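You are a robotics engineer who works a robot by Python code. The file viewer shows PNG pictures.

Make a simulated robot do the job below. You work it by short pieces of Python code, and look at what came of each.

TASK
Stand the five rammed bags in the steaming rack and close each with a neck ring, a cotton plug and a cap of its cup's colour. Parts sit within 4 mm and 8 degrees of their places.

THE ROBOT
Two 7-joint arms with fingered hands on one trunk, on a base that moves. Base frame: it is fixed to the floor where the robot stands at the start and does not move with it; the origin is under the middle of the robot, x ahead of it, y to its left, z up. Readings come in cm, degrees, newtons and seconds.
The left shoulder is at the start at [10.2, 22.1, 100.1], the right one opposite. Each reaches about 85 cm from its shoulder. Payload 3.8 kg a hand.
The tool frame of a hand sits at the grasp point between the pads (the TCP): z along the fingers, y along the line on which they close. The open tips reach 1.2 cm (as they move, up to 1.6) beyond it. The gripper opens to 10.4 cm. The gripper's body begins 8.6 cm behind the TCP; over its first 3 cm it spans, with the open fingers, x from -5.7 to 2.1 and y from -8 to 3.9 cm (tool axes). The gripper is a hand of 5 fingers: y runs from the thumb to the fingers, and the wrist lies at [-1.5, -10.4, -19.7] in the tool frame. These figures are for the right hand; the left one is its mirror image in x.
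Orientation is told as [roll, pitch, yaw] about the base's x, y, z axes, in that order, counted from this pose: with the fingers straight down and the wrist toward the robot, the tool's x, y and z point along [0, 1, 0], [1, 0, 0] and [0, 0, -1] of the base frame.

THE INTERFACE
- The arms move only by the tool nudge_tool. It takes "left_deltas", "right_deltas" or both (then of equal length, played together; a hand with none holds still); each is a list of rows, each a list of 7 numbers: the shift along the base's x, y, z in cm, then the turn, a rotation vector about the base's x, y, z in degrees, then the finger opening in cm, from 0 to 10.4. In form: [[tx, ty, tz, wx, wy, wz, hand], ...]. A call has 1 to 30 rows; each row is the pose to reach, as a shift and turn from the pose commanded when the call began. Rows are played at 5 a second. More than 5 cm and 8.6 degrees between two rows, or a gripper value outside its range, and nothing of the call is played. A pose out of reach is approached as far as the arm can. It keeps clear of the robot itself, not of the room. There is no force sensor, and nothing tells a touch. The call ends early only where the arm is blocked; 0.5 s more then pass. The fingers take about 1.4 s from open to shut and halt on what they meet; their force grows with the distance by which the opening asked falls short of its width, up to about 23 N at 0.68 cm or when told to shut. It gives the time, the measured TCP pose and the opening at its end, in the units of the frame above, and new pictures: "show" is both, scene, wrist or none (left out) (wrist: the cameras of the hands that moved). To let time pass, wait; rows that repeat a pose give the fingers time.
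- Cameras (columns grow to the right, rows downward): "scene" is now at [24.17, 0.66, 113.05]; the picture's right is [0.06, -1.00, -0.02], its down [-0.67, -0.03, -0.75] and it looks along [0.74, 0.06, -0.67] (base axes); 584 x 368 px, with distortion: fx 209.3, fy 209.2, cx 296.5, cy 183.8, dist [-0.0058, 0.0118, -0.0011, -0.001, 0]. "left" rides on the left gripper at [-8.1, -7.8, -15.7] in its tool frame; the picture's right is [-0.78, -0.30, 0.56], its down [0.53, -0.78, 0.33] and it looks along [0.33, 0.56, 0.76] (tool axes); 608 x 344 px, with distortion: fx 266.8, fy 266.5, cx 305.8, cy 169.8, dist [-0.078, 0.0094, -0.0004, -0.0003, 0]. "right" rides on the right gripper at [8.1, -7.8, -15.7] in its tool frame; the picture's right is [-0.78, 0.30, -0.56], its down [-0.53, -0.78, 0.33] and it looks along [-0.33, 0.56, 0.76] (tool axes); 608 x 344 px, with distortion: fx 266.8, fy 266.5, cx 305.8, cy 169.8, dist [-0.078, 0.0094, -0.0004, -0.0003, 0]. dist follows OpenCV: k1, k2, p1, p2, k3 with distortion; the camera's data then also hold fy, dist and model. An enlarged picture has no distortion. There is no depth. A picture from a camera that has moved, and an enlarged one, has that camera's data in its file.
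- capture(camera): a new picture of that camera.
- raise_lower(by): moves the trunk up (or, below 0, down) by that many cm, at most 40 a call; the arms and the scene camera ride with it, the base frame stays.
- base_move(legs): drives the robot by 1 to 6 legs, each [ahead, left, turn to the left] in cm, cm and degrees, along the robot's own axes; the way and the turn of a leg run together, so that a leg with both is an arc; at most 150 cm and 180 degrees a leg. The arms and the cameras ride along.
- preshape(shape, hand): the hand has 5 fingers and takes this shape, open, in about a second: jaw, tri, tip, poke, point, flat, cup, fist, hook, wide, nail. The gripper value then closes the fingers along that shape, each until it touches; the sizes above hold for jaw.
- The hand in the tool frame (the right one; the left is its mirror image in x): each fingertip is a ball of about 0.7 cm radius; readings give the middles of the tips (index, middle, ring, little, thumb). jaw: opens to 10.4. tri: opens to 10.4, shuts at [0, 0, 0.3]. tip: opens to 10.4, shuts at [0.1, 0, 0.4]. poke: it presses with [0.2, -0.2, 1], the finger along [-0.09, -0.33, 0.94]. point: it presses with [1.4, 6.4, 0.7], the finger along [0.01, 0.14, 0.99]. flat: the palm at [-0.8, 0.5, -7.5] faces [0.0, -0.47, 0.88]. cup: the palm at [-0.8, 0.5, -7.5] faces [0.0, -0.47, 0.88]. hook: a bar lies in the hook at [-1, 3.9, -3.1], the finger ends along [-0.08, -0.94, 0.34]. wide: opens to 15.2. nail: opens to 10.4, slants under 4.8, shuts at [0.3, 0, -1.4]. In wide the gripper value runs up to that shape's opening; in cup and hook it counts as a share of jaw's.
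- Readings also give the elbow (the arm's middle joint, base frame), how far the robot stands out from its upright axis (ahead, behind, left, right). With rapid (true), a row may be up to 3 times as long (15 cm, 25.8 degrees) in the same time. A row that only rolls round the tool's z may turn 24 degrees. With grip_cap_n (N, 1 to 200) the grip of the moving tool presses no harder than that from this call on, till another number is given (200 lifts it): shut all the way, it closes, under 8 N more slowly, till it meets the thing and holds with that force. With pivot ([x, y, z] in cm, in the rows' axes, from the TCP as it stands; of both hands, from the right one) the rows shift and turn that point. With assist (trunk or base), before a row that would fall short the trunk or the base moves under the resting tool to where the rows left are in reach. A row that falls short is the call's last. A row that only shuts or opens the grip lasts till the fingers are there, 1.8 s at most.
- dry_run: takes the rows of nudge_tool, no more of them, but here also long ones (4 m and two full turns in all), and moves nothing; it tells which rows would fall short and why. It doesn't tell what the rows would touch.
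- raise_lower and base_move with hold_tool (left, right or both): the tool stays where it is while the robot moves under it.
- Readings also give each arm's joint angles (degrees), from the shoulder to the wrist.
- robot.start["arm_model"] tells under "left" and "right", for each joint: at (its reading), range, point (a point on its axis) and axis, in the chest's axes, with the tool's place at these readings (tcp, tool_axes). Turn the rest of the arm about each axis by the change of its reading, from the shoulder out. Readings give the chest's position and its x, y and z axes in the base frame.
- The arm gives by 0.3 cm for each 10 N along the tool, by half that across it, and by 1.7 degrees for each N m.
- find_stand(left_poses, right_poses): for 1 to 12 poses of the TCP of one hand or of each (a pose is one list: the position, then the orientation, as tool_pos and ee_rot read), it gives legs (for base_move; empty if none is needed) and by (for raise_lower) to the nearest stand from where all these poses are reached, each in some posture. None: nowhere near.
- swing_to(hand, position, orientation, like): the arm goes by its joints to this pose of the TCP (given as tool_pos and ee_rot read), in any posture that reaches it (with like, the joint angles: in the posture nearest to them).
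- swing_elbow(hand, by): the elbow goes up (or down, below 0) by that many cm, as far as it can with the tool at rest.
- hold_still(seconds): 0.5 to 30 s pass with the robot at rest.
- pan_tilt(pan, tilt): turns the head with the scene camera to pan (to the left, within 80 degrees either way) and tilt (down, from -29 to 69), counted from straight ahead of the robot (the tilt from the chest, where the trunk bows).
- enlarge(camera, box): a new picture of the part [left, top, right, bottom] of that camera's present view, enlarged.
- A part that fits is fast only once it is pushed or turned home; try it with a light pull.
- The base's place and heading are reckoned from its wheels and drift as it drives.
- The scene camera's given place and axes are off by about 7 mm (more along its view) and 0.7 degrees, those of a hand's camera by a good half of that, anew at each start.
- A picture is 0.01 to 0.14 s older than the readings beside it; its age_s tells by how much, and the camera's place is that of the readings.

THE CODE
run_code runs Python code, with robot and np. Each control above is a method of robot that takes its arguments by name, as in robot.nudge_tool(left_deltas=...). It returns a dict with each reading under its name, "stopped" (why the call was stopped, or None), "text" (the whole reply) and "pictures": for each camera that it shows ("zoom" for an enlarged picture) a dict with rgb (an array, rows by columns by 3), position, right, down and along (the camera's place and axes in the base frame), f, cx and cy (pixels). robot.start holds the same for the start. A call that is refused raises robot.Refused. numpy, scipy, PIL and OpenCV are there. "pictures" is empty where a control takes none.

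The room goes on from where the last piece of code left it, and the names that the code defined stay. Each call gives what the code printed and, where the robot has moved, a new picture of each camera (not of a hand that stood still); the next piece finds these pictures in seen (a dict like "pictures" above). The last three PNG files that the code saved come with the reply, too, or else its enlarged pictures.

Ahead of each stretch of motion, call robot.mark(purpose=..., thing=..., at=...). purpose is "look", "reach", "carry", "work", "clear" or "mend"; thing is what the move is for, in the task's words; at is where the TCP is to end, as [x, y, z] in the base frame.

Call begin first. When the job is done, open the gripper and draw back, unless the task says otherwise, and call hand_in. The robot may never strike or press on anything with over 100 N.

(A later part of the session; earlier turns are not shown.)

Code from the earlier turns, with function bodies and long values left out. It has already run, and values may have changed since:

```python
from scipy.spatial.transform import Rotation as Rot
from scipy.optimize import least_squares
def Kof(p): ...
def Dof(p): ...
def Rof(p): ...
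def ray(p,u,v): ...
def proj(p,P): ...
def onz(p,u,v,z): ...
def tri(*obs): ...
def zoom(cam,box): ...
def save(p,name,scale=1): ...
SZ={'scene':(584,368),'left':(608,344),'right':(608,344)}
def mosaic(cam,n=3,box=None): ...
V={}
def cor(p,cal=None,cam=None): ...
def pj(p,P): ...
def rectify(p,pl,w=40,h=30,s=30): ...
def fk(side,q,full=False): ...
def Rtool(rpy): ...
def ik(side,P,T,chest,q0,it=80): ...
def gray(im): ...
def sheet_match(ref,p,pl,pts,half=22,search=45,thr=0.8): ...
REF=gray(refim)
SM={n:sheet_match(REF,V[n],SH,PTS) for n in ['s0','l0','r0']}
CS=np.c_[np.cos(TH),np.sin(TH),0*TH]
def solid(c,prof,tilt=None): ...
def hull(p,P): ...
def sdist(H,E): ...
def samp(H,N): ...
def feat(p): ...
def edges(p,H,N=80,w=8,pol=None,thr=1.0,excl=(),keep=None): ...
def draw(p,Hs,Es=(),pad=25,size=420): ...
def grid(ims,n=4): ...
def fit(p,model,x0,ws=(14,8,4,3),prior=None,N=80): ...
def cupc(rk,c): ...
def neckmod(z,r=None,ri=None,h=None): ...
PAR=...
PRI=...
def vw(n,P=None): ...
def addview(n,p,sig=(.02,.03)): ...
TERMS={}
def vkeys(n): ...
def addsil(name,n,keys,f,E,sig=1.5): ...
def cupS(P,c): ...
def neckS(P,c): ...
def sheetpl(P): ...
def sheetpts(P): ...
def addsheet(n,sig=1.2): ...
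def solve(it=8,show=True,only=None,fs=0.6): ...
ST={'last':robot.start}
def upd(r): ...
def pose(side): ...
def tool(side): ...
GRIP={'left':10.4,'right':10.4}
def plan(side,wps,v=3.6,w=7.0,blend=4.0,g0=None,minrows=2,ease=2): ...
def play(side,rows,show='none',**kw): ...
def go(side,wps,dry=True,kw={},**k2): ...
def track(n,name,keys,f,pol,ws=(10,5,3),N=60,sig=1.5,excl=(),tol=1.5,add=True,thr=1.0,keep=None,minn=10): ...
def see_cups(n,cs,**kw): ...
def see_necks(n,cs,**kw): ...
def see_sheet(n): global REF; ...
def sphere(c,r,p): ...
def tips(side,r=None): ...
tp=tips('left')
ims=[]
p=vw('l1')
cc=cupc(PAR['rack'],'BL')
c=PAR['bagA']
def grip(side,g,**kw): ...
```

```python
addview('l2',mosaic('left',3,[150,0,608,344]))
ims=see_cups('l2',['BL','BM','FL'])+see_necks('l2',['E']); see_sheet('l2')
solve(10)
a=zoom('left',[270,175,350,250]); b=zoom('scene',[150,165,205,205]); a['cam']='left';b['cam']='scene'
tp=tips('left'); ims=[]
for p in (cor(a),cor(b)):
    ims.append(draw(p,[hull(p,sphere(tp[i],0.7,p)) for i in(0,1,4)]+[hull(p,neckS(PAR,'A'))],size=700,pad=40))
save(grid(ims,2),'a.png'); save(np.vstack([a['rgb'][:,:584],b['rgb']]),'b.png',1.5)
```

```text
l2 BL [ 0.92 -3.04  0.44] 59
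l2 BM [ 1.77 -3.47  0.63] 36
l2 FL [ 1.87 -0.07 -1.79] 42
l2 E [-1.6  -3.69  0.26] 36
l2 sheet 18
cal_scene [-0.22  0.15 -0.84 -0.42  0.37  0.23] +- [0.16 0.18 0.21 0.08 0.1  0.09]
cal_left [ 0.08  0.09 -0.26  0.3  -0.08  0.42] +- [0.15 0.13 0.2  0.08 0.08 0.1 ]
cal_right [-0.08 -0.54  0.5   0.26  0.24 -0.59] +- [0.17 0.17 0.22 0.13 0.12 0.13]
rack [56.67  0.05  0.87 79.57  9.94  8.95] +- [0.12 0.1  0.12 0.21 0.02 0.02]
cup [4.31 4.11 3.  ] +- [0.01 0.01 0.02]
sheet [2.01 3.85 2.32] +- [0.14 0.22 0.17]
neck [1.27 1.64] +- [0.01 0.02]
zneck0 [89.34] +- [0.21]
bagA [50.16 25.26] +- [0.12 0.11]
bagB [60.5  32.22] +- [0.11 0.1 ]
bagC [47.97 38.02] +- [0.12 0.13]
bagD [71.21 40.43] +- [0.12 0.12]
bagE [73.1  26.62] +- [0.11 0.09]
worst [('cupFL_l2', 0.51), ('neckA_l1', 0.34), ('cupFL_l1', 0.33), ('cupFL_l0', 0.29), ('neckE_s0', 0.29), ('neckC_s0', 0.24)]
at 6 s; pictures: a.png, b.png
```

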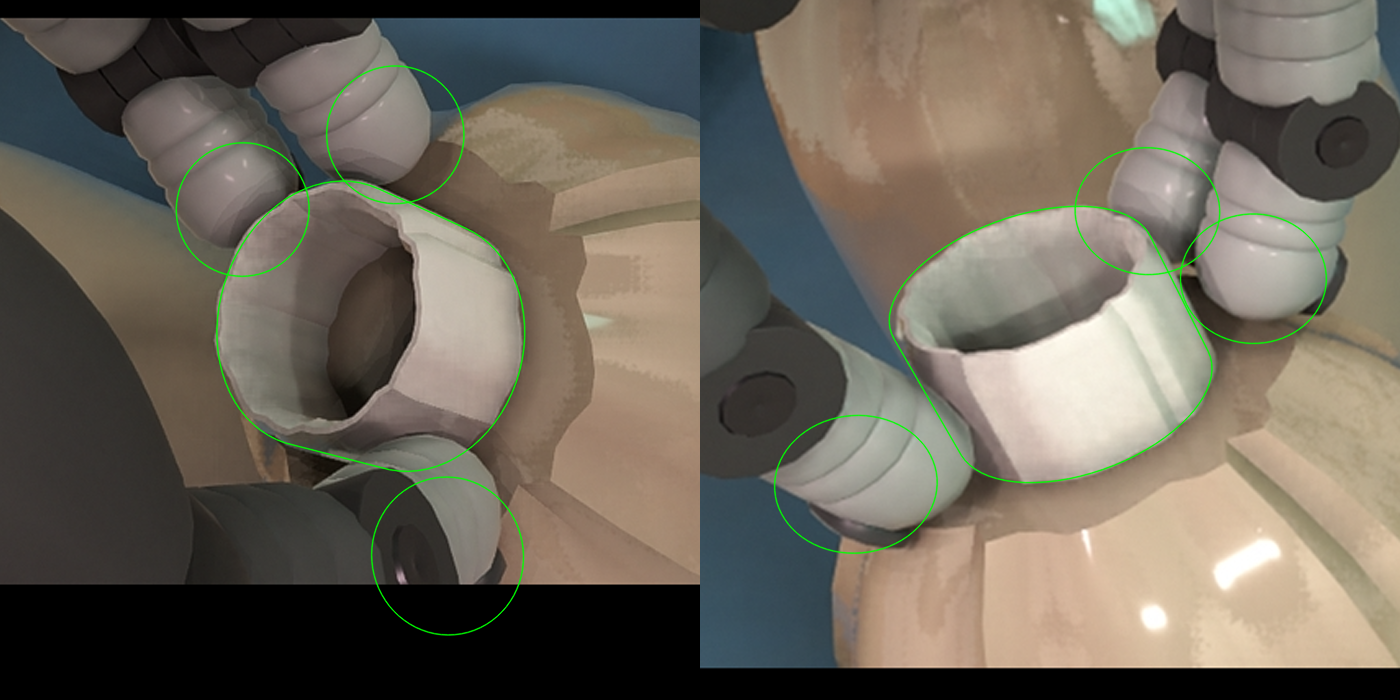

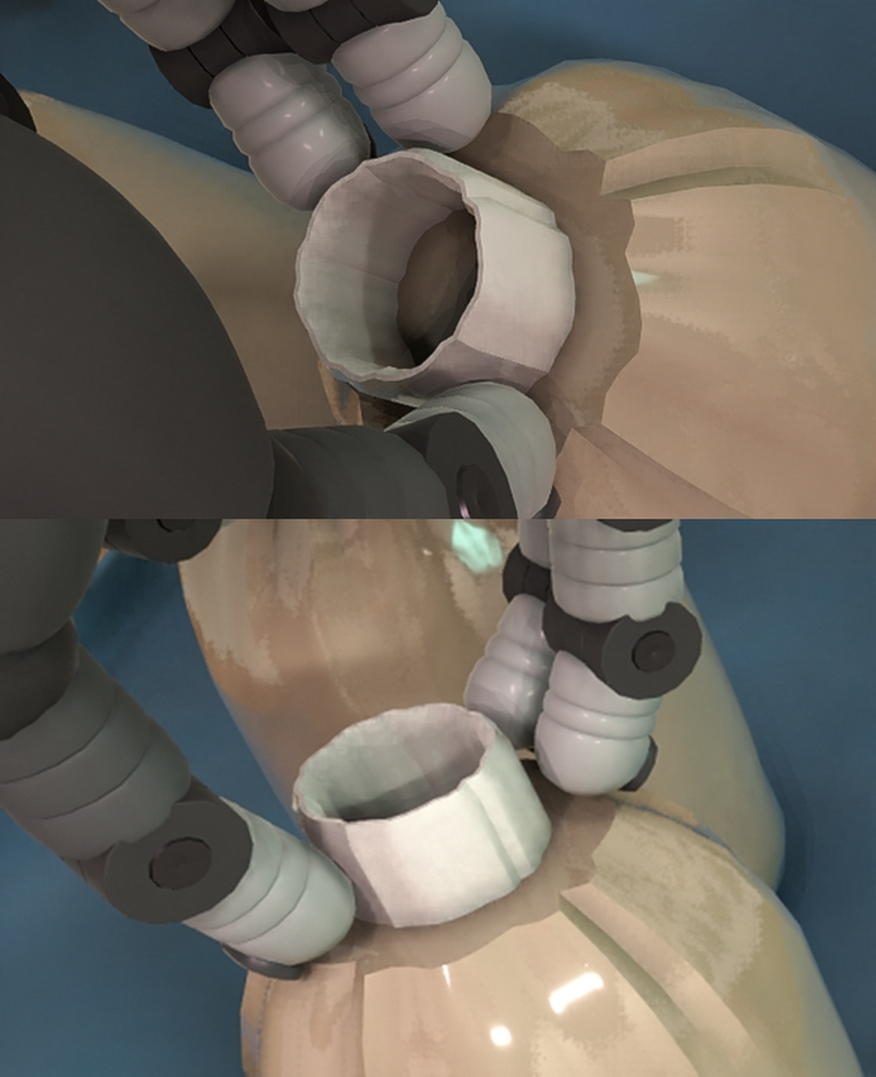

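```python
cc=cupc(PAR['rack'],'BR'); print(cc)
robot.mark(purpose='carry',thing='first rammed bag',at=[cc[0],cc[1],88.9])
p,_=pose('left')
r=go('left',[(p+[0,0,3.0],None,0)],v=1.5)
print([r['left_fingertips'][i] for i in(0,1,4)])
a=zoom('left',[240,140,420,290]); b=zoom('scene',[130,130,230,250])
```

```text
[61.3  -9.83 79.57]
left t 7.4 pos [50.16, 25.37, 91.69] rot [0.1, 0.3, -24.9] gap 0.96 rows 5 q [ 88.  80. -47. 124.  88. -76.  19.]
[[-0.88, 1.14, 0.4], [0.93, 1.17, 0.41], [0.07, -1.33, 0.19]]
at 8 s; pictures: scene, left, 114_zoom.png, 115_zoom.png
```

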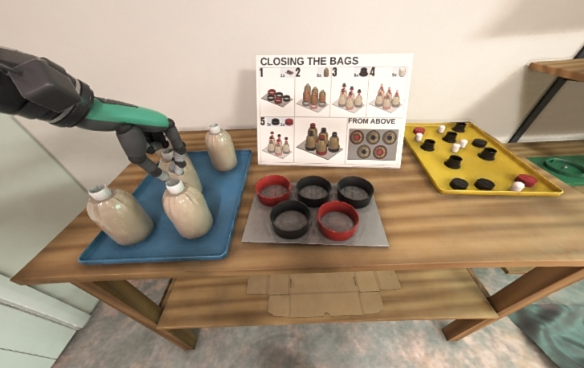

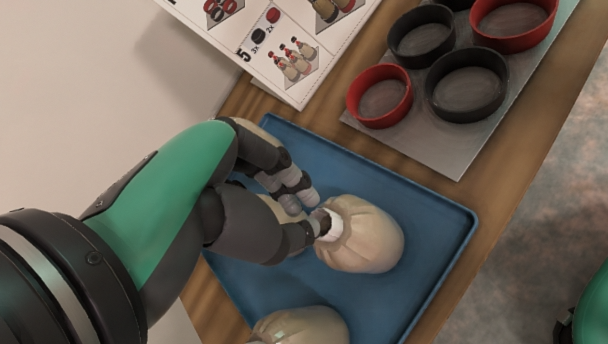

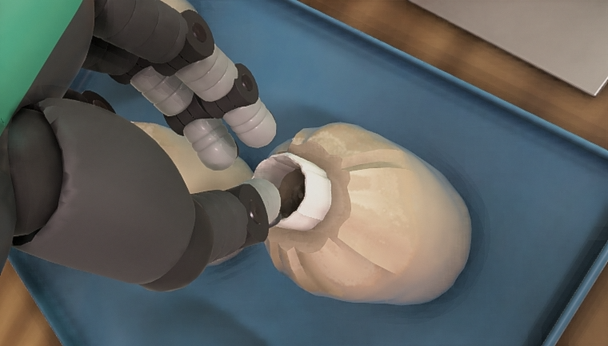

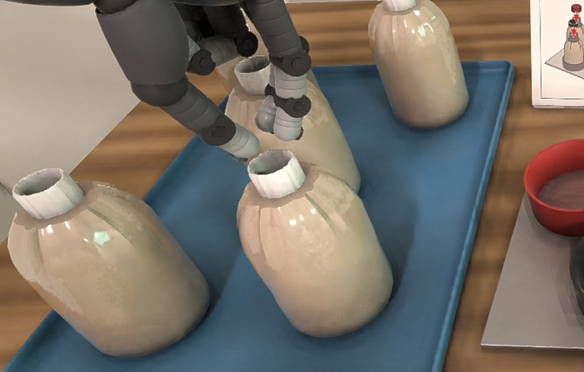

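```python
addview('l3',mosaic('left',3,[150,0,608,344]),sig=(.04,.06))
for n in('l0','l1','l2','r0'): PRI['v_'+n]=(np.zeros(6),np.array([.04]*3+[.06]*3))
ims=see_cups('l3',['BL','BM','FL'])+see_necks('l3',['A'],add=False); see_sheet('l3')
addview('s2',mosaic('scene',6,[130,160,228,222])); ims+=see_necks('s2',['A'],add=False)
solve(10); 
for q in PAR:
    if q.startswith('v_'): print(q,PAR[q])
save(grid(ims,5),'a.png')
c=PAR['bagA']
robot.mark(purpose='mend',thing='first rammed bag',at=[c[0],c[1],89.25])
p,_=pose('left'); d=np.array([c[0],c[1],89.25])-p
rows=np.array([[0,0,0,0,0,0,4.0],[*(d*0.15),0,0,0,4.0],[*(d*0.5),0,0,0,4.0],[*(d*0.85),0,0,0,4.0],[*d,0,0,0,4.0]])
r=play('left',rows)
r=grip('left',0)
a=zoom('left',[270,175,350,250]); b=zoom('scene',[150,165,205,205])
```

```text
l3 BL [-1.26 -0.37 -0.03] 60
l3 BM [-1.27 -0.37  0.15] 44
l3 FL [-1.4   2.51 -2.27] 45
l3 A [-7.6   5.59 -0.3 ] 43
l3 sheet 22
s2 A [-6.   -1.46 -0.06] 57
cal_scene [-0.21  0.18 -0.94 -0.4   0.33  0.21] +- [0.16 0.18 0.22 0.08 0.11 0.1 ]
cal_left [ 0.13  0.1  -0.31  0.3  -0.11  0.39] +- [0.15 0.14 0.2  0.09 0.08 0.11]
cal_right [-0.04 -0.45  0.43  0.29  0.21 -0.58] +- [0.18 0.18 0.23 0.14 0.13 0.14]
rack [56.62  0.    0.83 79.54  9.96  8.96] +- [0.14 0.12 0.13 0.22 0.03 0.02]
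cup [4.32 4.11 3.  ] +- [0.01 0.01 0.02]
sheet [1.98 3.82 2.23] +- [0.17 0.22 0.17]
neck [1.28 1.64] +- [0.01 0.02]
zneck0 [89.33] +- [0.21]
bagA [50.11 25.25] +- [0.14 0.12]
bagB [60.47 32.22] +- [0.13 0.13]
bagC [47.92 38.03] +- [0.15 0.15]
bagD [71.19 40.42] +- [0.15 0.15]
bagE [73.05 26.6 ] +- [0.14 0.12]
worst [('cupFL_l2', 0.38), ('neckA_l1', 0.33), ('cupFL_l1', 0.31), ('cupFL_l3', 0.29), ('cupFL_l0', 0.28), ('neckE_s0', 0.25)]
v_s0 [-0.  0. -0. -0.  0.  0.]
v_l0 [-0.01  0.01 -0.03 -0.    0.02 -0.03]
v_r0 [-0.   -0.01  0.    0.01  0.01 -0.03]
v_l1 [ 0.01 -0.02 -0.03 -0.05  0.03  0.01]
v_s1 [0. 0. 0. 0. 0. 0.]
v_l2 [-0.01  0.02  0.05  0.05 -0.01  0.06]
v_l3 [ 0.02 -0.    0.01  0.02 -0.04 -0.02]
v_s2 [0. 0. 0. 0. 0. 0.]
left t 9.6 pos [50.02, 25.16, 89.22] rot [0.1, 0.3, -24.9] gap 3.8 rows 5 q [ 85.  82. -48. 126.  86. -72.  20.]
left grip 1.68 pos [50.03, 25.13, 89.2] [0.0, 0.3, -25.0] tips [[-0.87, 0.97, 0.42], [0.93, 1.16, 0.4], [-0.02, -2.16, 0.28]]
at 11 s; pictures: scene, left, a.png
```

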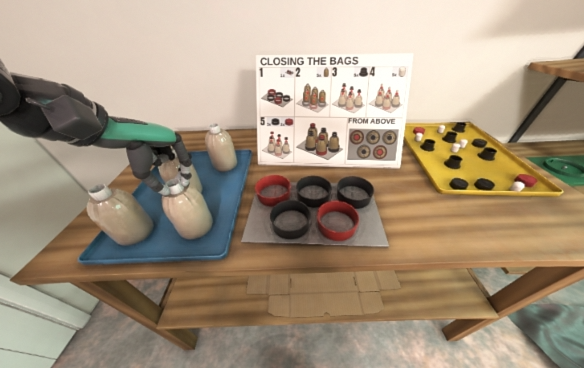

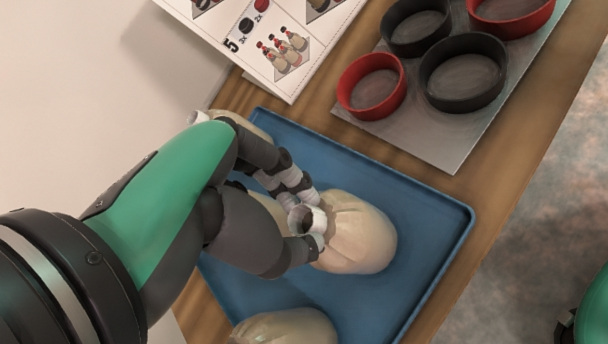

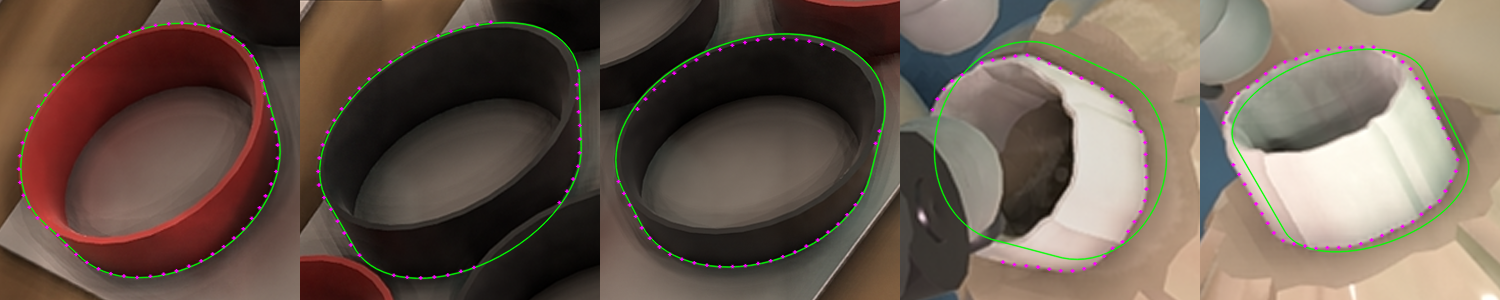

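```python
a['cam']='left';b['cam']='scene'
tp=tips('left'); ims=[]
for p in (cor(a),cor(b)):
    ims.append(draw(p,[hull(p,sphere(tp[i],0.7,p)) for i in(0,1,4)]+[hull(p,neckS(PAR,'A'))],size=700,pad=40))
save(grid(ims,2),'a.png'); a2=zoom('left',[240,140,420,290]); b2=zoom('scene',[130,130,230,250]); save(np.vstack([a2['rgb'][:,:584],b2['rgb']]),'b.png',1.3)
print(ST['last']['text'])
```

```text
time: 11.1
left_tool_pos: [50.03, 25.13, 89.2]
left_ee_rot: [0.0, 0.3, -25.0]
left_finger_gap: 1.68
left_shape: tri
left_fingertips: [[-0.87, 0.97, 0.42], [0.93, 1.16, 0.4], [2.57, -0.64, -5.63], [3.54, -0.73, -6.42], [-0.02, -2.16, 0.28]]
left_joint angles: [85.0, 81.7, -48.3, 126.0, 86.1, -71.8, 19.5]
left_elbow: [16.6, 50.95, 99.31]
right_tool_pos: [39.34, -36.97, 103.52]
right_ee_rot: [0.1, 0.0, 0.1]
right_finger_gap: 10.36
right_shape: jaw
right_fingertips: [[0.58, 5.72, 0.23], [-1.09, 5.93, 0.38], [-2.84, 5.96, -0.09], [-4.28, 5.68, -1.89], [0.03, -5.9, 0.21]]
right_joint angles: [72.3, 124.8, -19.1, 125.1, 118.4, -72.1, 19.6]
right_elbow: [-0.94, -46.49, 111.95]
left joints allow a turn about the tool's z of: [180.0, -160.0]
trunk travel left (down, up): [-10.0, 35.6]
robot x, y, heading: [0.08, -0.2, 0.0]
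stands out: [55.6, 31.6, 57.8, 54.2]
chest position: [6.38, 0.01, 101.46]
chest axes: [[0.9459, 0.0, -0.3245], [0.0, 1.0, 0.0001], [0.3245, -0.0001, 0.9459]]
head pan, tilt: [3.8, 22.8]
at 11 s; pictures: a.png, b.png
```

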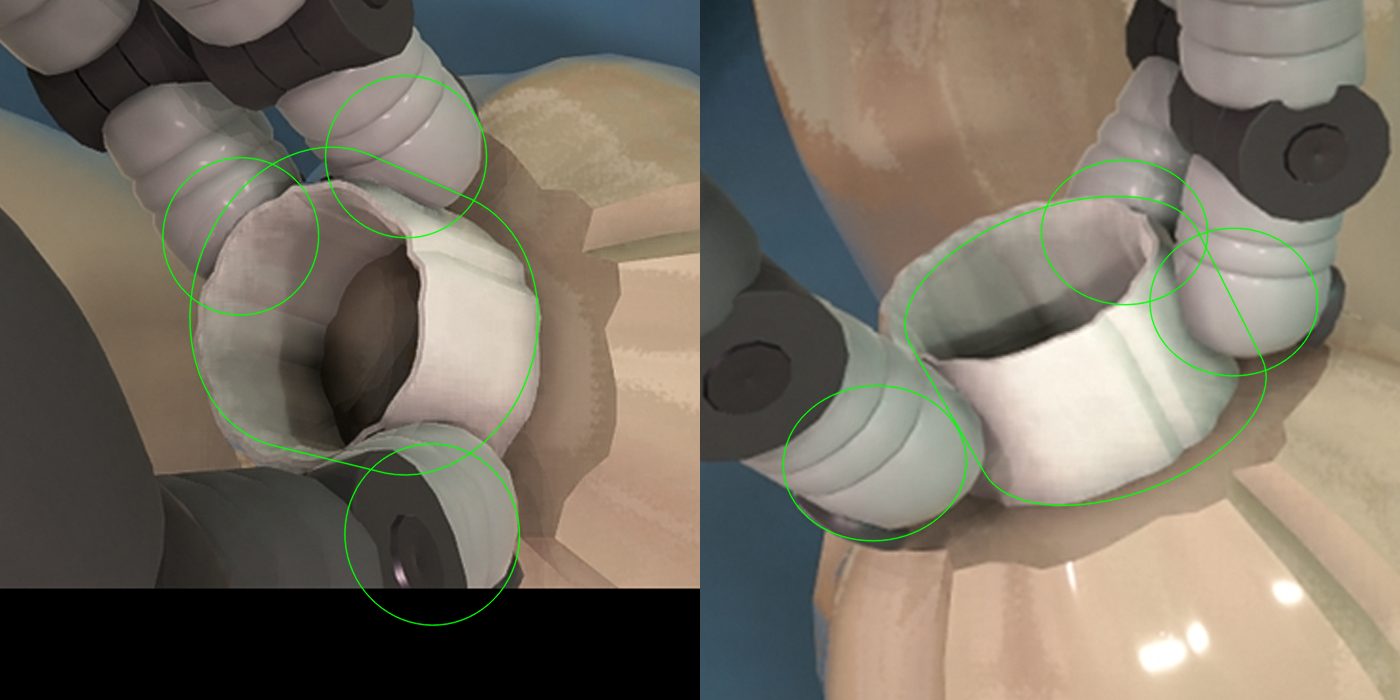

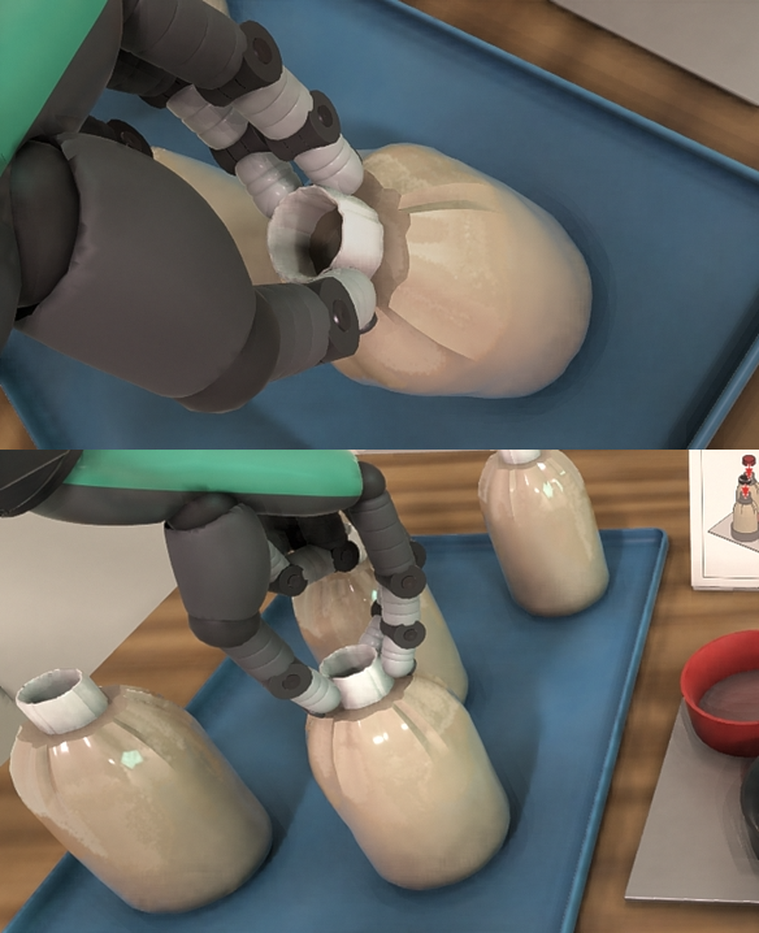

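```python
robot.mark(purpose='carry',thing='first rammed bag',at=[cc[0],cc[1],89.3])
p,_=pose('left')
r=go('left',[(p+[0,0,2.0],None,0)],v=0.8)
print([r['left_fingertips'][i] for i in(0,1,4)])
a=zoom('left',[240,140,420,290]); b=zoom('scene',[130,130,230,250])
```

```text
left t 12.4 pos [50.09, 25.2, 91.25] rot [-0.1, 0.3, -24.9] gap 1.27 rows 5 q [ 87.  80. -46. 125.  88. -75.  19.]
[[-1.04, 0.87, 0.46], [0.96, 1.23, 0.42], [0.03, -2.0, 0.19]]
at 12 s; pictures: scene, left, 142_zoom.png, 143_zoom.png
```

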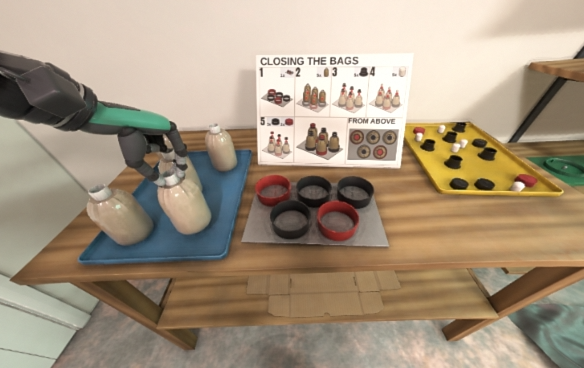

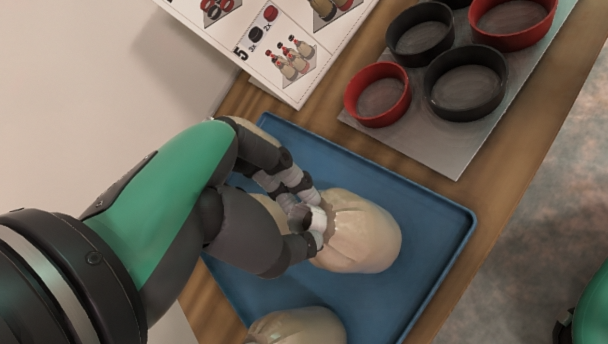

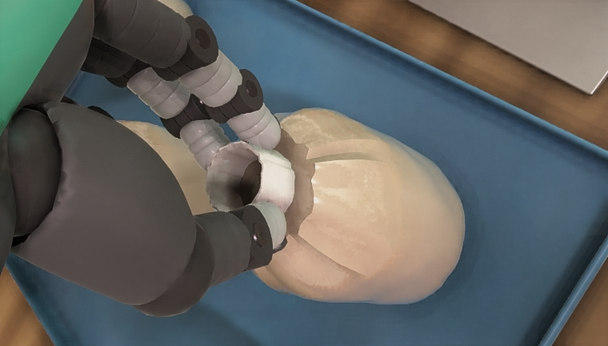

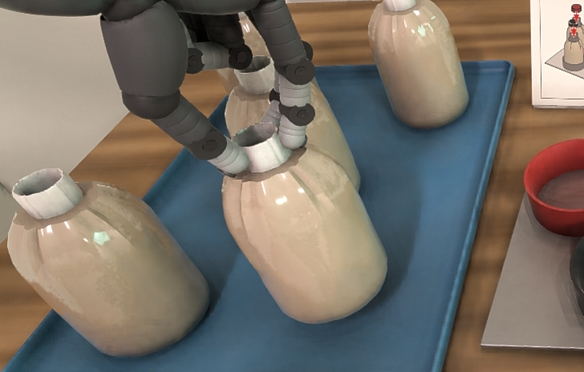

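```python
def bagprof(x): return [(x[0],-1.7),(x[1],-2.6),(x[2],-3.6),(x[3],-4.8),(x[4],-6.5),(x[5],-10.5),(x[6],-x[8]+0.7),(x[7],-x[8])]
def mfit(views,model,x0,ws=(14,8,4,3),prior=None,N=80,excl=None,wts=None):
    x=np.array(x0,float); x0=x.copy(); wts=wts or [1]*len(views)
    for w in ws:
        ES=[]
        for vi,p in enumerate(views):
            parts=model(x); Hs=[hull(p,a[0]) for a in parts]; ex=list(excl[vi]) if excl else []
            ES.append([edges(p,H,N,w,excl=[Hs[j] for j in a[2]]+ex,**a[1]) if a[1] is not None else np.zeros((0,2)) for H,a in zip(Hs,parts)])
        def res(y):
            m=model(y); r=[sdist(hull(p,a[0]),E)*wt for p,Es,wt in zip(views,ES,wts) for a,E in zip(m,Es) if len(E)]
            if prior is not None: r.append((y-x0)/np.array(prior))
            return np.concatenate(r)
        o=least_squares(res,x,loss='cauchy',f_scale=max(0.8,w/4),max_nfev=25,jac=lambda y:np.stack([(res(y+1e-2*e)-res(y-1e-2*e))/2e-2 for e in np.eye(len(y))],1)); x=o.x
    ims=[draw(p,[hull(p,a[0]) for a in model(x)],Es,size=450) for p,Es in zip(views,ES)]
    return x,ims,float(np.median(np.abs(o.fun)))
c3=[*PAR['bagA'],PAR['zneck0'][0]]
mod=lambda x:[(solid(c3,bagprof(x)),dict(pol=(0.3,0.5,1)),[1]),(solid(c3,[(1.4,0.1),(1.4,-1.6)]),None,[])]
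BP,ims,e=mfit([vw(n) for n in('s1','l1','l0')],mod,[1.95,2.75,3.25,3.5,3.57,3.57,3.45,2.9,12.8],prior=[.2]*9,ws=(8,4,3)); print(BP,e)
def fingerhulls(p,side,r=None,rad=1.0):
    r=r or ST['last']; T=Rtool(r[side+'_ee_rot']); o=np.array(r[side+'_tool_pos']); ft=np.array(r[side+'_fingertips']); out=[]
    for i in ((0,1,4) if r[side+'_shape'] in('tri','jaw') else (0,4)):
        back=np.array([0,-2.4,-2.2]) if i==4 else np.array([0,1.0,-3.0])
        A=o+T@ft[i]; B=o+T@(ft[i]+back)
        out.append(hull(p,np.vstack([sphere(A,rad,p),sphere(B,rad*1.3,p)])))
        if i==4: out.append(hull(p,np.vstack([sphere(B,rad*1.3,p),sphere(o+T@np.array([0,-4.3,-7.5]),2.0,p)])))
    return out
def snap(cam,P3,pad=1.3,n=None):
    """enlarged picture around some points"""
    base=robot.capture(camera=cam)['pictures'][cam]; uv=proj(cor(base,cam=cam),P3); W,H=SZ[cam]
    lo,hi=uv.min(0),uv.max(0); c=(lo+hi)/2; s=max(((hi-lo)*pad/[W,H]).max(),1/6.); s=min(s,1)
    w,h=W*s,H*s; x0=np.clip(c[0]-w/2,0,W-w); y0=np.clip(c[1]-h/2,0,H-h)
    z=zoom(cam,[int(x0),int(y0),int(min(W,x0+w+1)),int(min(H,y0+h+1))]); z['cam']=cam; return z
def bagpose(guess,tilt=(0,0),cams=('left','scene'),ws=(25,14,8,4,3)):
    vs=[cor(snap(c,solid(guess,bagprof(BP)+[(1.3,0)],tilt))) for c in cams]
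    mod=lambda x:[(solid(x[:3],bagprof(BP),x[3:]),dict(pol=(0.3,0.5,1)),[1]),(solid(x[:3],[(1.45,0.1),(1.45,-1.6)],x[3:]),None,[])]
    x,ims,e=mfit(vs,mod,[*guess,*tilt],ws=ws,prior=[2,2,2,20,20],excl=[fingerhulls(p,'left') for p in vs])
    bot=x[:3]+Rot.from_rotvec(np.radians([x[3],x[4],0])).apply([0,0,-BP[8]])
    print('top',x[:3],'tilt',x[3:],'bottom',bot,'err',round(e,2)); return x,bot,ims
x,bot,ims2=bagpose([49.6,25.6,91.2])
save(grid(ims+ims2,3),'a.png')
```

```text
[ 2.12  2.79  3.29  3.51  3.58  3.56  3.51  3.   12.88] 0.5592631671752883
top [50.34 25.73 91.09] tilt [-2.37  2.06] bottom [49.87 25.2  78.23] err 0.77
at 12 s; pictures: a.png
```

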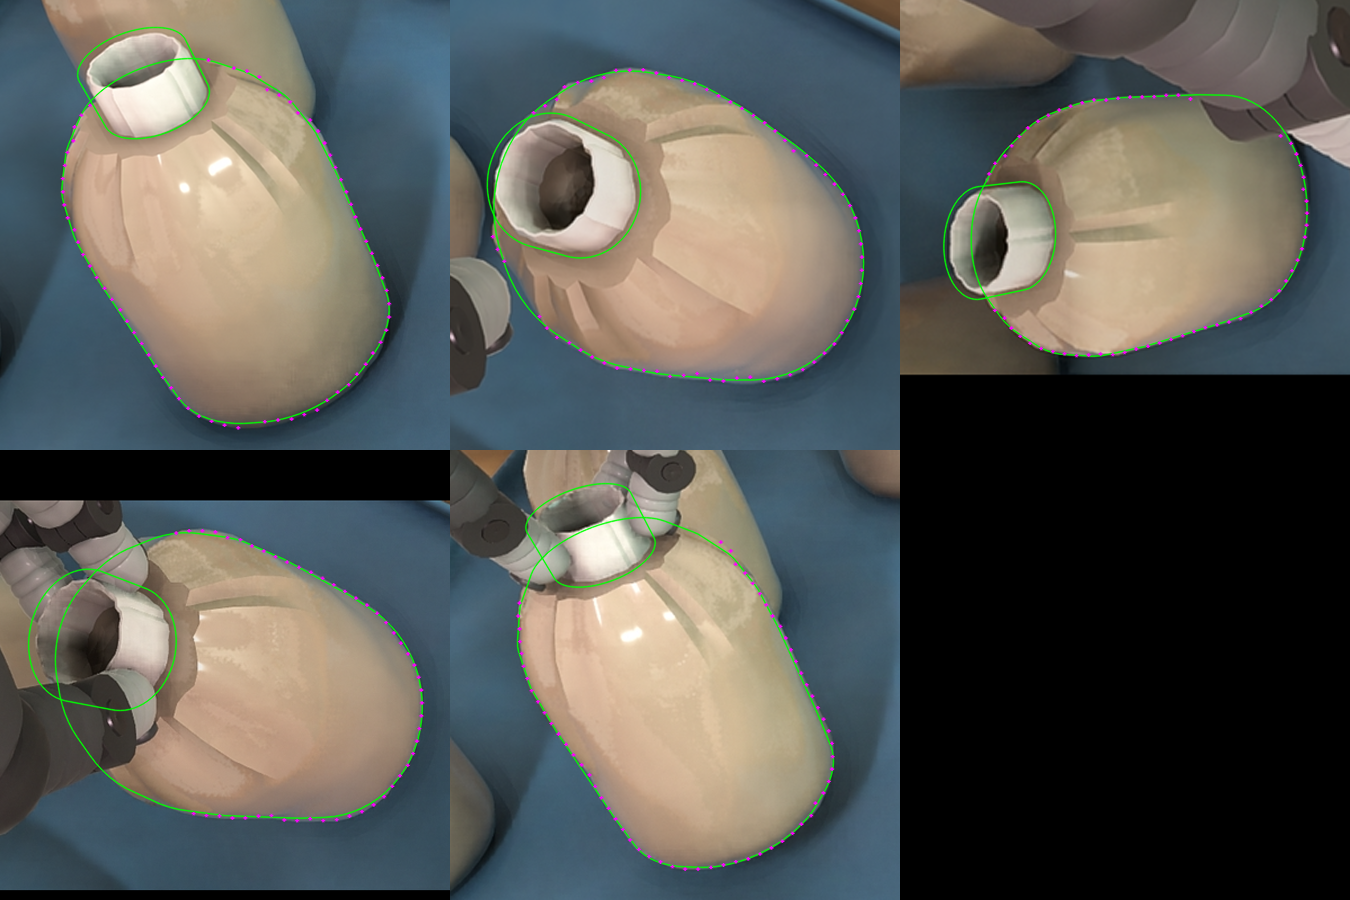

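```python
p,_=pose('left'); off=x[:3]-p; print('off',off)
r=go('left',[(p+[0,-0.3,2.6],None,0)],v=1.2)
print([r['left_fingertips'][i] for i in(0,1,4)])
p,_=pose('left')
x,bot,ims=bagpose(p+off,x[3:]); print('off',x[:3]-p)
a=zoom('left',[270,175,350,250]); b=zoom('scene',[140,145,195,185])
save(grid(ims,2),'a.png'); save(np.vstack([a['rgb'][:,:584],b['rgb']]),'b.png',1.3)
```

```text
off [ 0.25  0.53 -0.16]
left t 13.9 pos [50.06, 24.81, 93.95] rot [-0.1, 0.3, -24.9] gap 1.31 rows 5 q [ 90.  77. -44. 123.  89. -80.  20.]
[[-1.04, 0.87, 0.46], [0.96, 1.23, 0.42], [0.03, -2.0, 0.19]]
top [50.22 25.27 93.64] tilt [-0.85  0.93] bottom [50.01 25.07 80.77] err 0.67
off [ 0.16  0.46 -0.31]
at 14 s; pictures: scene, left, a.png, b.png
```

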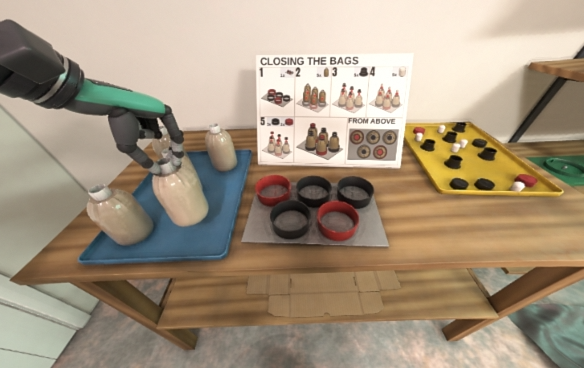

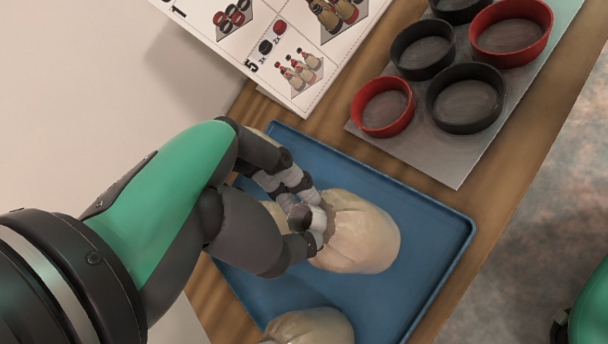

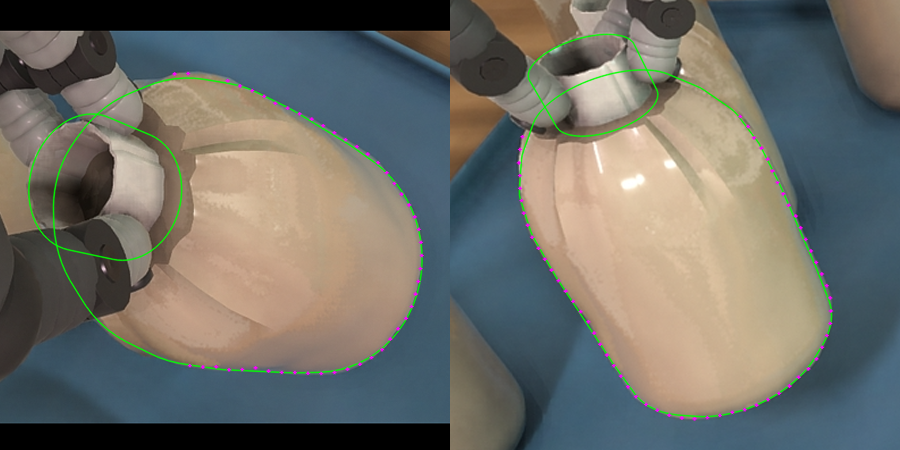

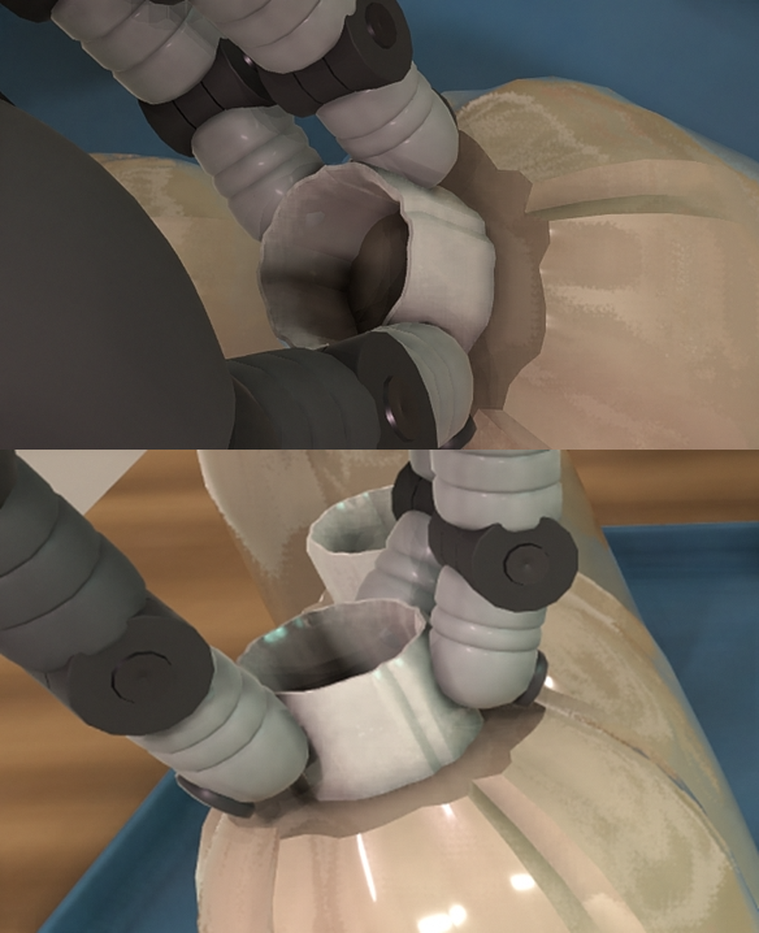

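```python
p,_=pose('left'); off=x[:3]-p; ob=bot-p; cc=cupc(PAR['rack'],'BR')
tg=np.array([cc[0]-ob[0],cc[1]-ob[1],80.3-ob[2]])
r=go('left',[(p+[1.5,-5,1.2],None,0),(np.r_[tg[:2]+[-0.5,1.5],p[2]+1.2],None,0),(tg,None,0)],v=3.0,blend=3)
print([r['left_fingertips'][i] for i in(0,1,4)])
p,_=pose('left')
x,bot,ims=bagpose(p+off,x[3:]); print('off',x[:3]-p,'cup',cc)
addview('l4',mosaic('left',3,[150,0,608,344]),sig=(.04,.06))
save(grid(ims,2),'a.png'); save(V['l4'],'b.png',0.8)
```

```text
left t 17.9 pos [61.33, -9.95, 93.44] rot [-0.1, 0.0, -24.8] gap 1.35 rows 15 q [109.   8. -68.  80.  60. -84.  42.]
[[-0.88, 0.95, 0.31], [1.11, 1.14, 0.31], [-0.03, -2.12, 0.31]]
top [61.73 -9.65 93.32] tilt [-0.8   2.63] bottom [61.14 -9.83 80.45] err 0.6
off [ 0.4   0.3  -0.12] cup [61.24 -9.89 79.54]
at 18 s; pictures: scene, left, a.png, b.png
```

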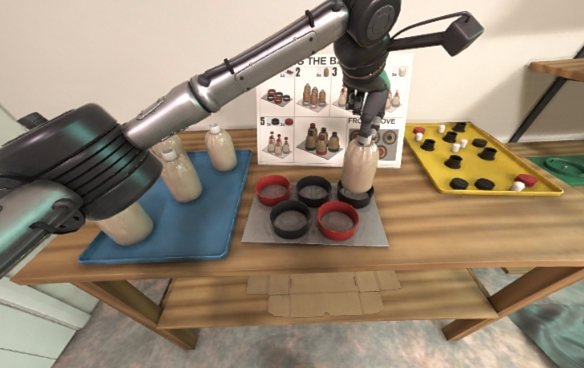

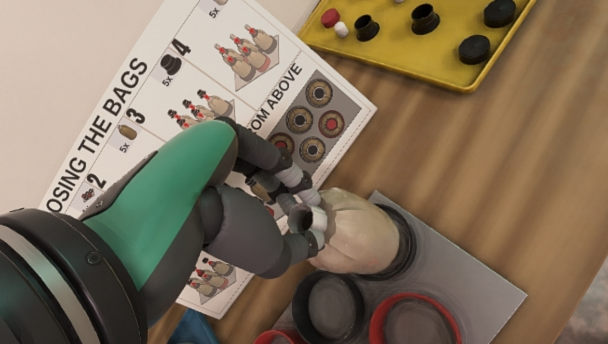

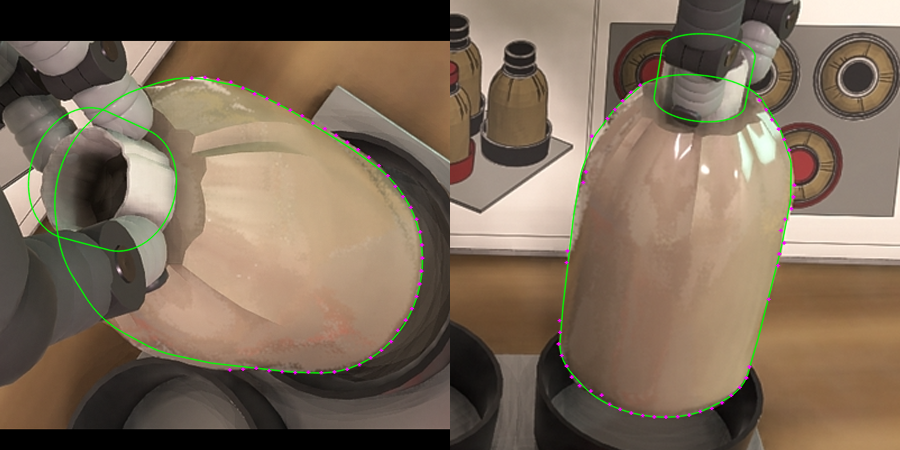

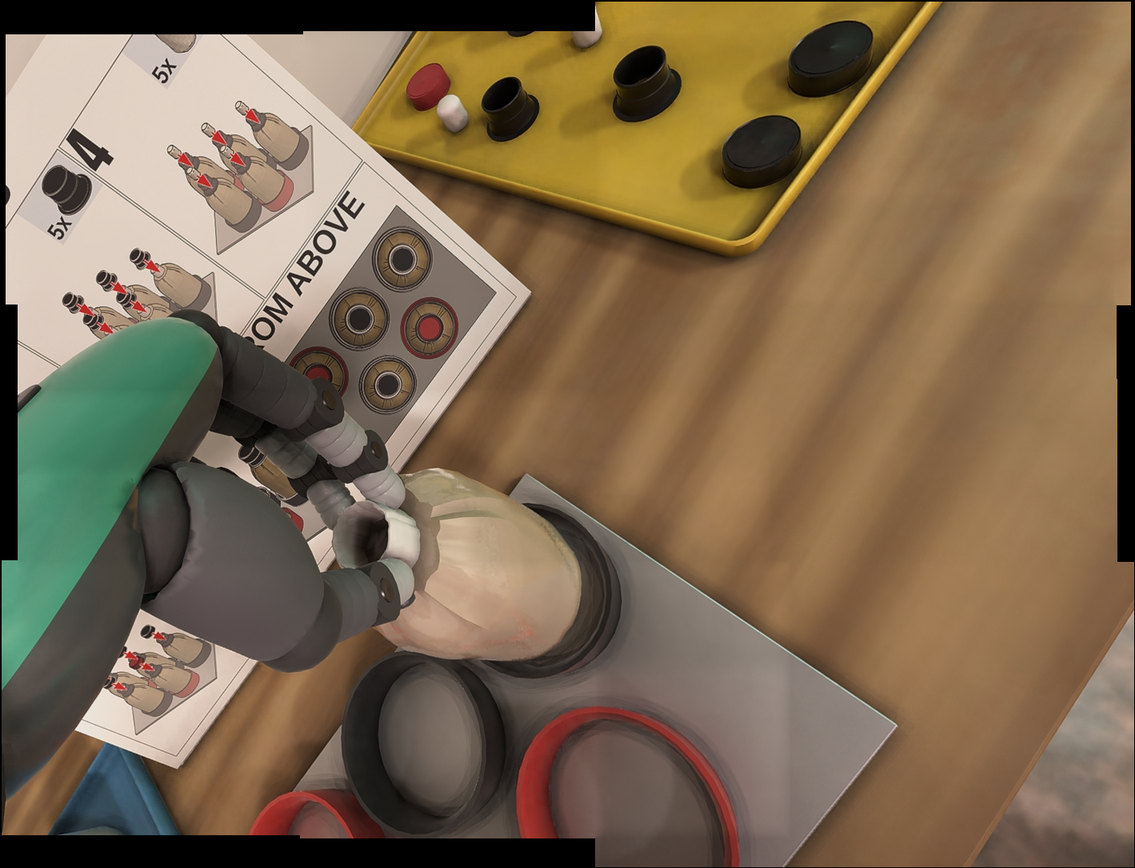

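```python
ims=see_cups('l4',['BM','FR','BL']); see_sheet('l4')
solve(10)
x,bot,ims2=bagpose(x[:3],x[3:],ws=(8,4,3)); cc=cupc(PAR['rack'],'BR'); print(cc)
p,_=pose('left'); zf=cc[2]-3.0
d=np.r_[cc[:2]-bot[:2],zf-bot[2]-0.1]; print(d)
assert np.linalg.norm(d[:2])<0.5
r=go('left',[(p+[d[0],d[1],-1.0],None,0),(p+d,None,0)],v=1.2,blend=0.5)
print([r['left_fingertips'][i] for i in(0,1,4)])
a=zoom('left',[240,140,440,300]); b=zoom('scene',[310,125,400,225])
```

```text
l4 BM [ 3.97  0.63 -1.77] 43
l4 FR [3.25 2.22 1.47] 34
l4 BL [0.24 1.89 0.2 ] 16
l4 sheet 67
cal_scene [-0.38  0.23 -1.03 -0.41  0.22  0.12] +- [0.12 0.17 0.18 0.07 0.07 0.07]
cal_left [ 0.04  0.24 -0.33  0.18 -0.17  0.29] +- [0.14 0.12 0.19 0.06 0.07 0.07]
cal_right [-0.12 -0.4   0.27  0.37  0.19 -0.67] +- [0.16 0.15 0.2  0.12 0.13 0.12]
rack [56.54  0.07  0.69 79.55  9.97  8.97] +- [0.11 0.1  0.08 0.21 0.01 0.01]
cup [4.32 4.11 3.  ] +- [0.01 0.01 0.02]
sheet [2.02 3.71 2.14] +- [0.17 0.17 0.12]
neck [1.28 1.64] +- [0.01 0.02]
zneck0 [89.33] +- [0.22]
bagA [50.1  25.37] +- [0.12 0.11]
bagB [60.48 32.32] +- [0.12 0.11]
bagC [47.93 38.16] +- [0.13 0.12]
bagD [71.24 40.5 ] +- [0.15 0.13]
bagE [73.06 26.66] +- [0.14 0.11]
worst [('cupBM_l4', 1.24), ('cupFL_l2', 0.39), ('cupFL_l1', 0.34), ('neckA_l1', 0.34), ('cupFL_l3', 0.31), ('cupFL_l0', 0.27)]
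top [61.38 -9.58 93.34] tilt [-0.68  1.05] bottom [61.15 -9.73 80.47] err 0.85
[61.15 -9.84 79.55]
[ 0.   -0.11 -4.01]
left t 19.6 pos [61.22, -10.19, 89.45] rot [-0.2, 0.0, -24.8] gap 1.36 rows 6 q [105.  10. -70.  82.  57. -82.  44.]
[[-0.86, 0.9, 0.43], [1.11, 1.14, 0.31], [0.1, -2.11, 0.28]]
at 20 s; pictures: scene, left, 180_zoom.png, 183_zoom.png, 184_zoom.png
```

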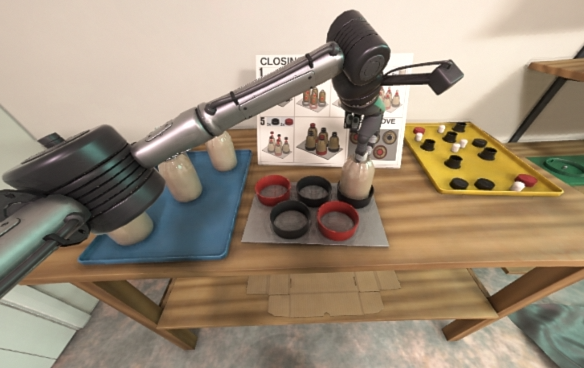

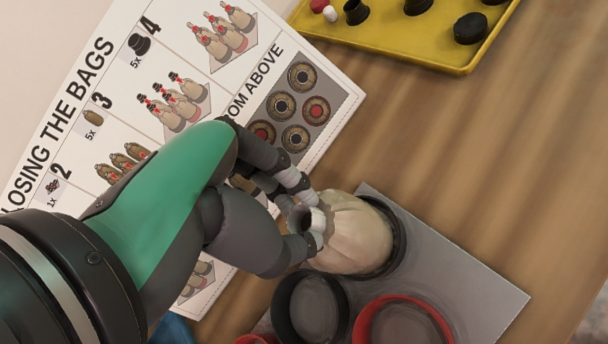

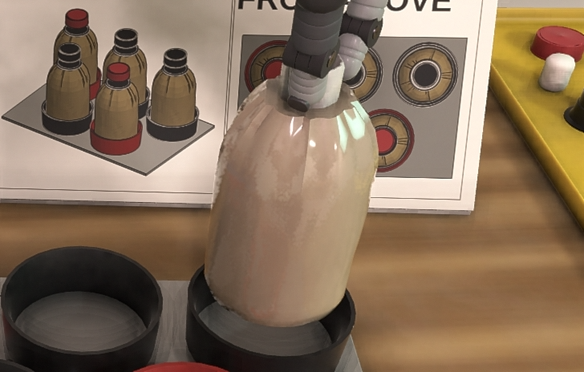

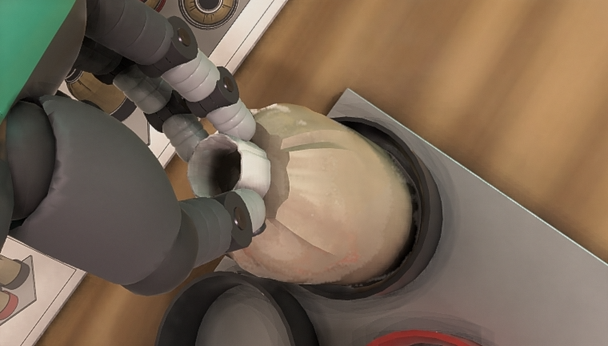

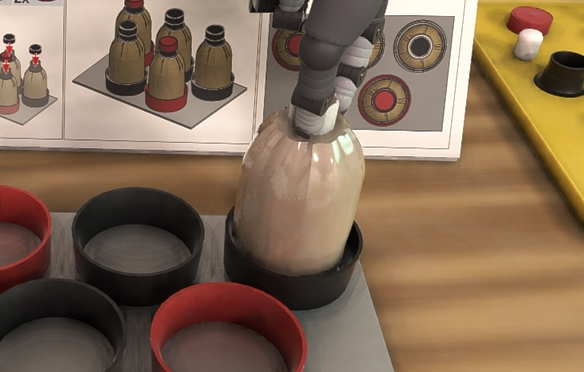

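```python
TERMS.pop('cupBM_l4',None); solve(5,show=False)
def release(side,g,dz=0.0,n=2):
    rows=[[0,0,dz,0,0,0,g]]*n
    return play(side,np.array(rows,float))
def pickbag(b,via,yaw=-25):
    c=PAR['bag'+b]; p,_=pose('left')
    robot.mark(purpose='reach',thing='rammed bag',at=[c[0],c[1],89.25])
    r=go('left',[(p+[0,0,5.5],None,4.6)]+via+[([c[0],c[1],94.5],[0,0,yaw],4.6),([c[0],c[1],91.0],[0,0,yaw],4.4),([c[0],c[1],89.25],[0,0,yaw],4.2)],v=3.8,blend=2.5,ease=3)
    return r
robot.mark(purpose='clear',thing='first rammed bag',at=[61.2,-10.1,94.5])
release('left',4.4,-0.15)
r=pickbag('E',[])
a=snap('left',neckS(PAR,'E'),2.5); b=snap('scene',neckS(PAR,'E'),2.5)
tp=tips('left'); ims=[]
for p in (cor(a),cor(b)):
    ims.append(draw(p,[hull(p,sphere(tp[i],0.7,p)) for i in(0,1,4)]+[hull(p,neckS(PAR,'E'))],size=600,pad=40))
save(grid(ims,2),'a.png')
```

```text
left t 20.5 pos [61.3, -10.01, 89.25] rot [-0.1, 0.0, -24.8] gap 2.55 rows 2 q [105.  10. -70.  82.  57. -82.  44.]
left t 24.3 pos [73.06, 26.52, 89.33] rot [-0.2, 0.0, -25.0] gap 4.15 rows 16 q [100.  40. -56.  64.  75. -75.  -7.]
at 24 s; pictures: scene, left, a.png
```

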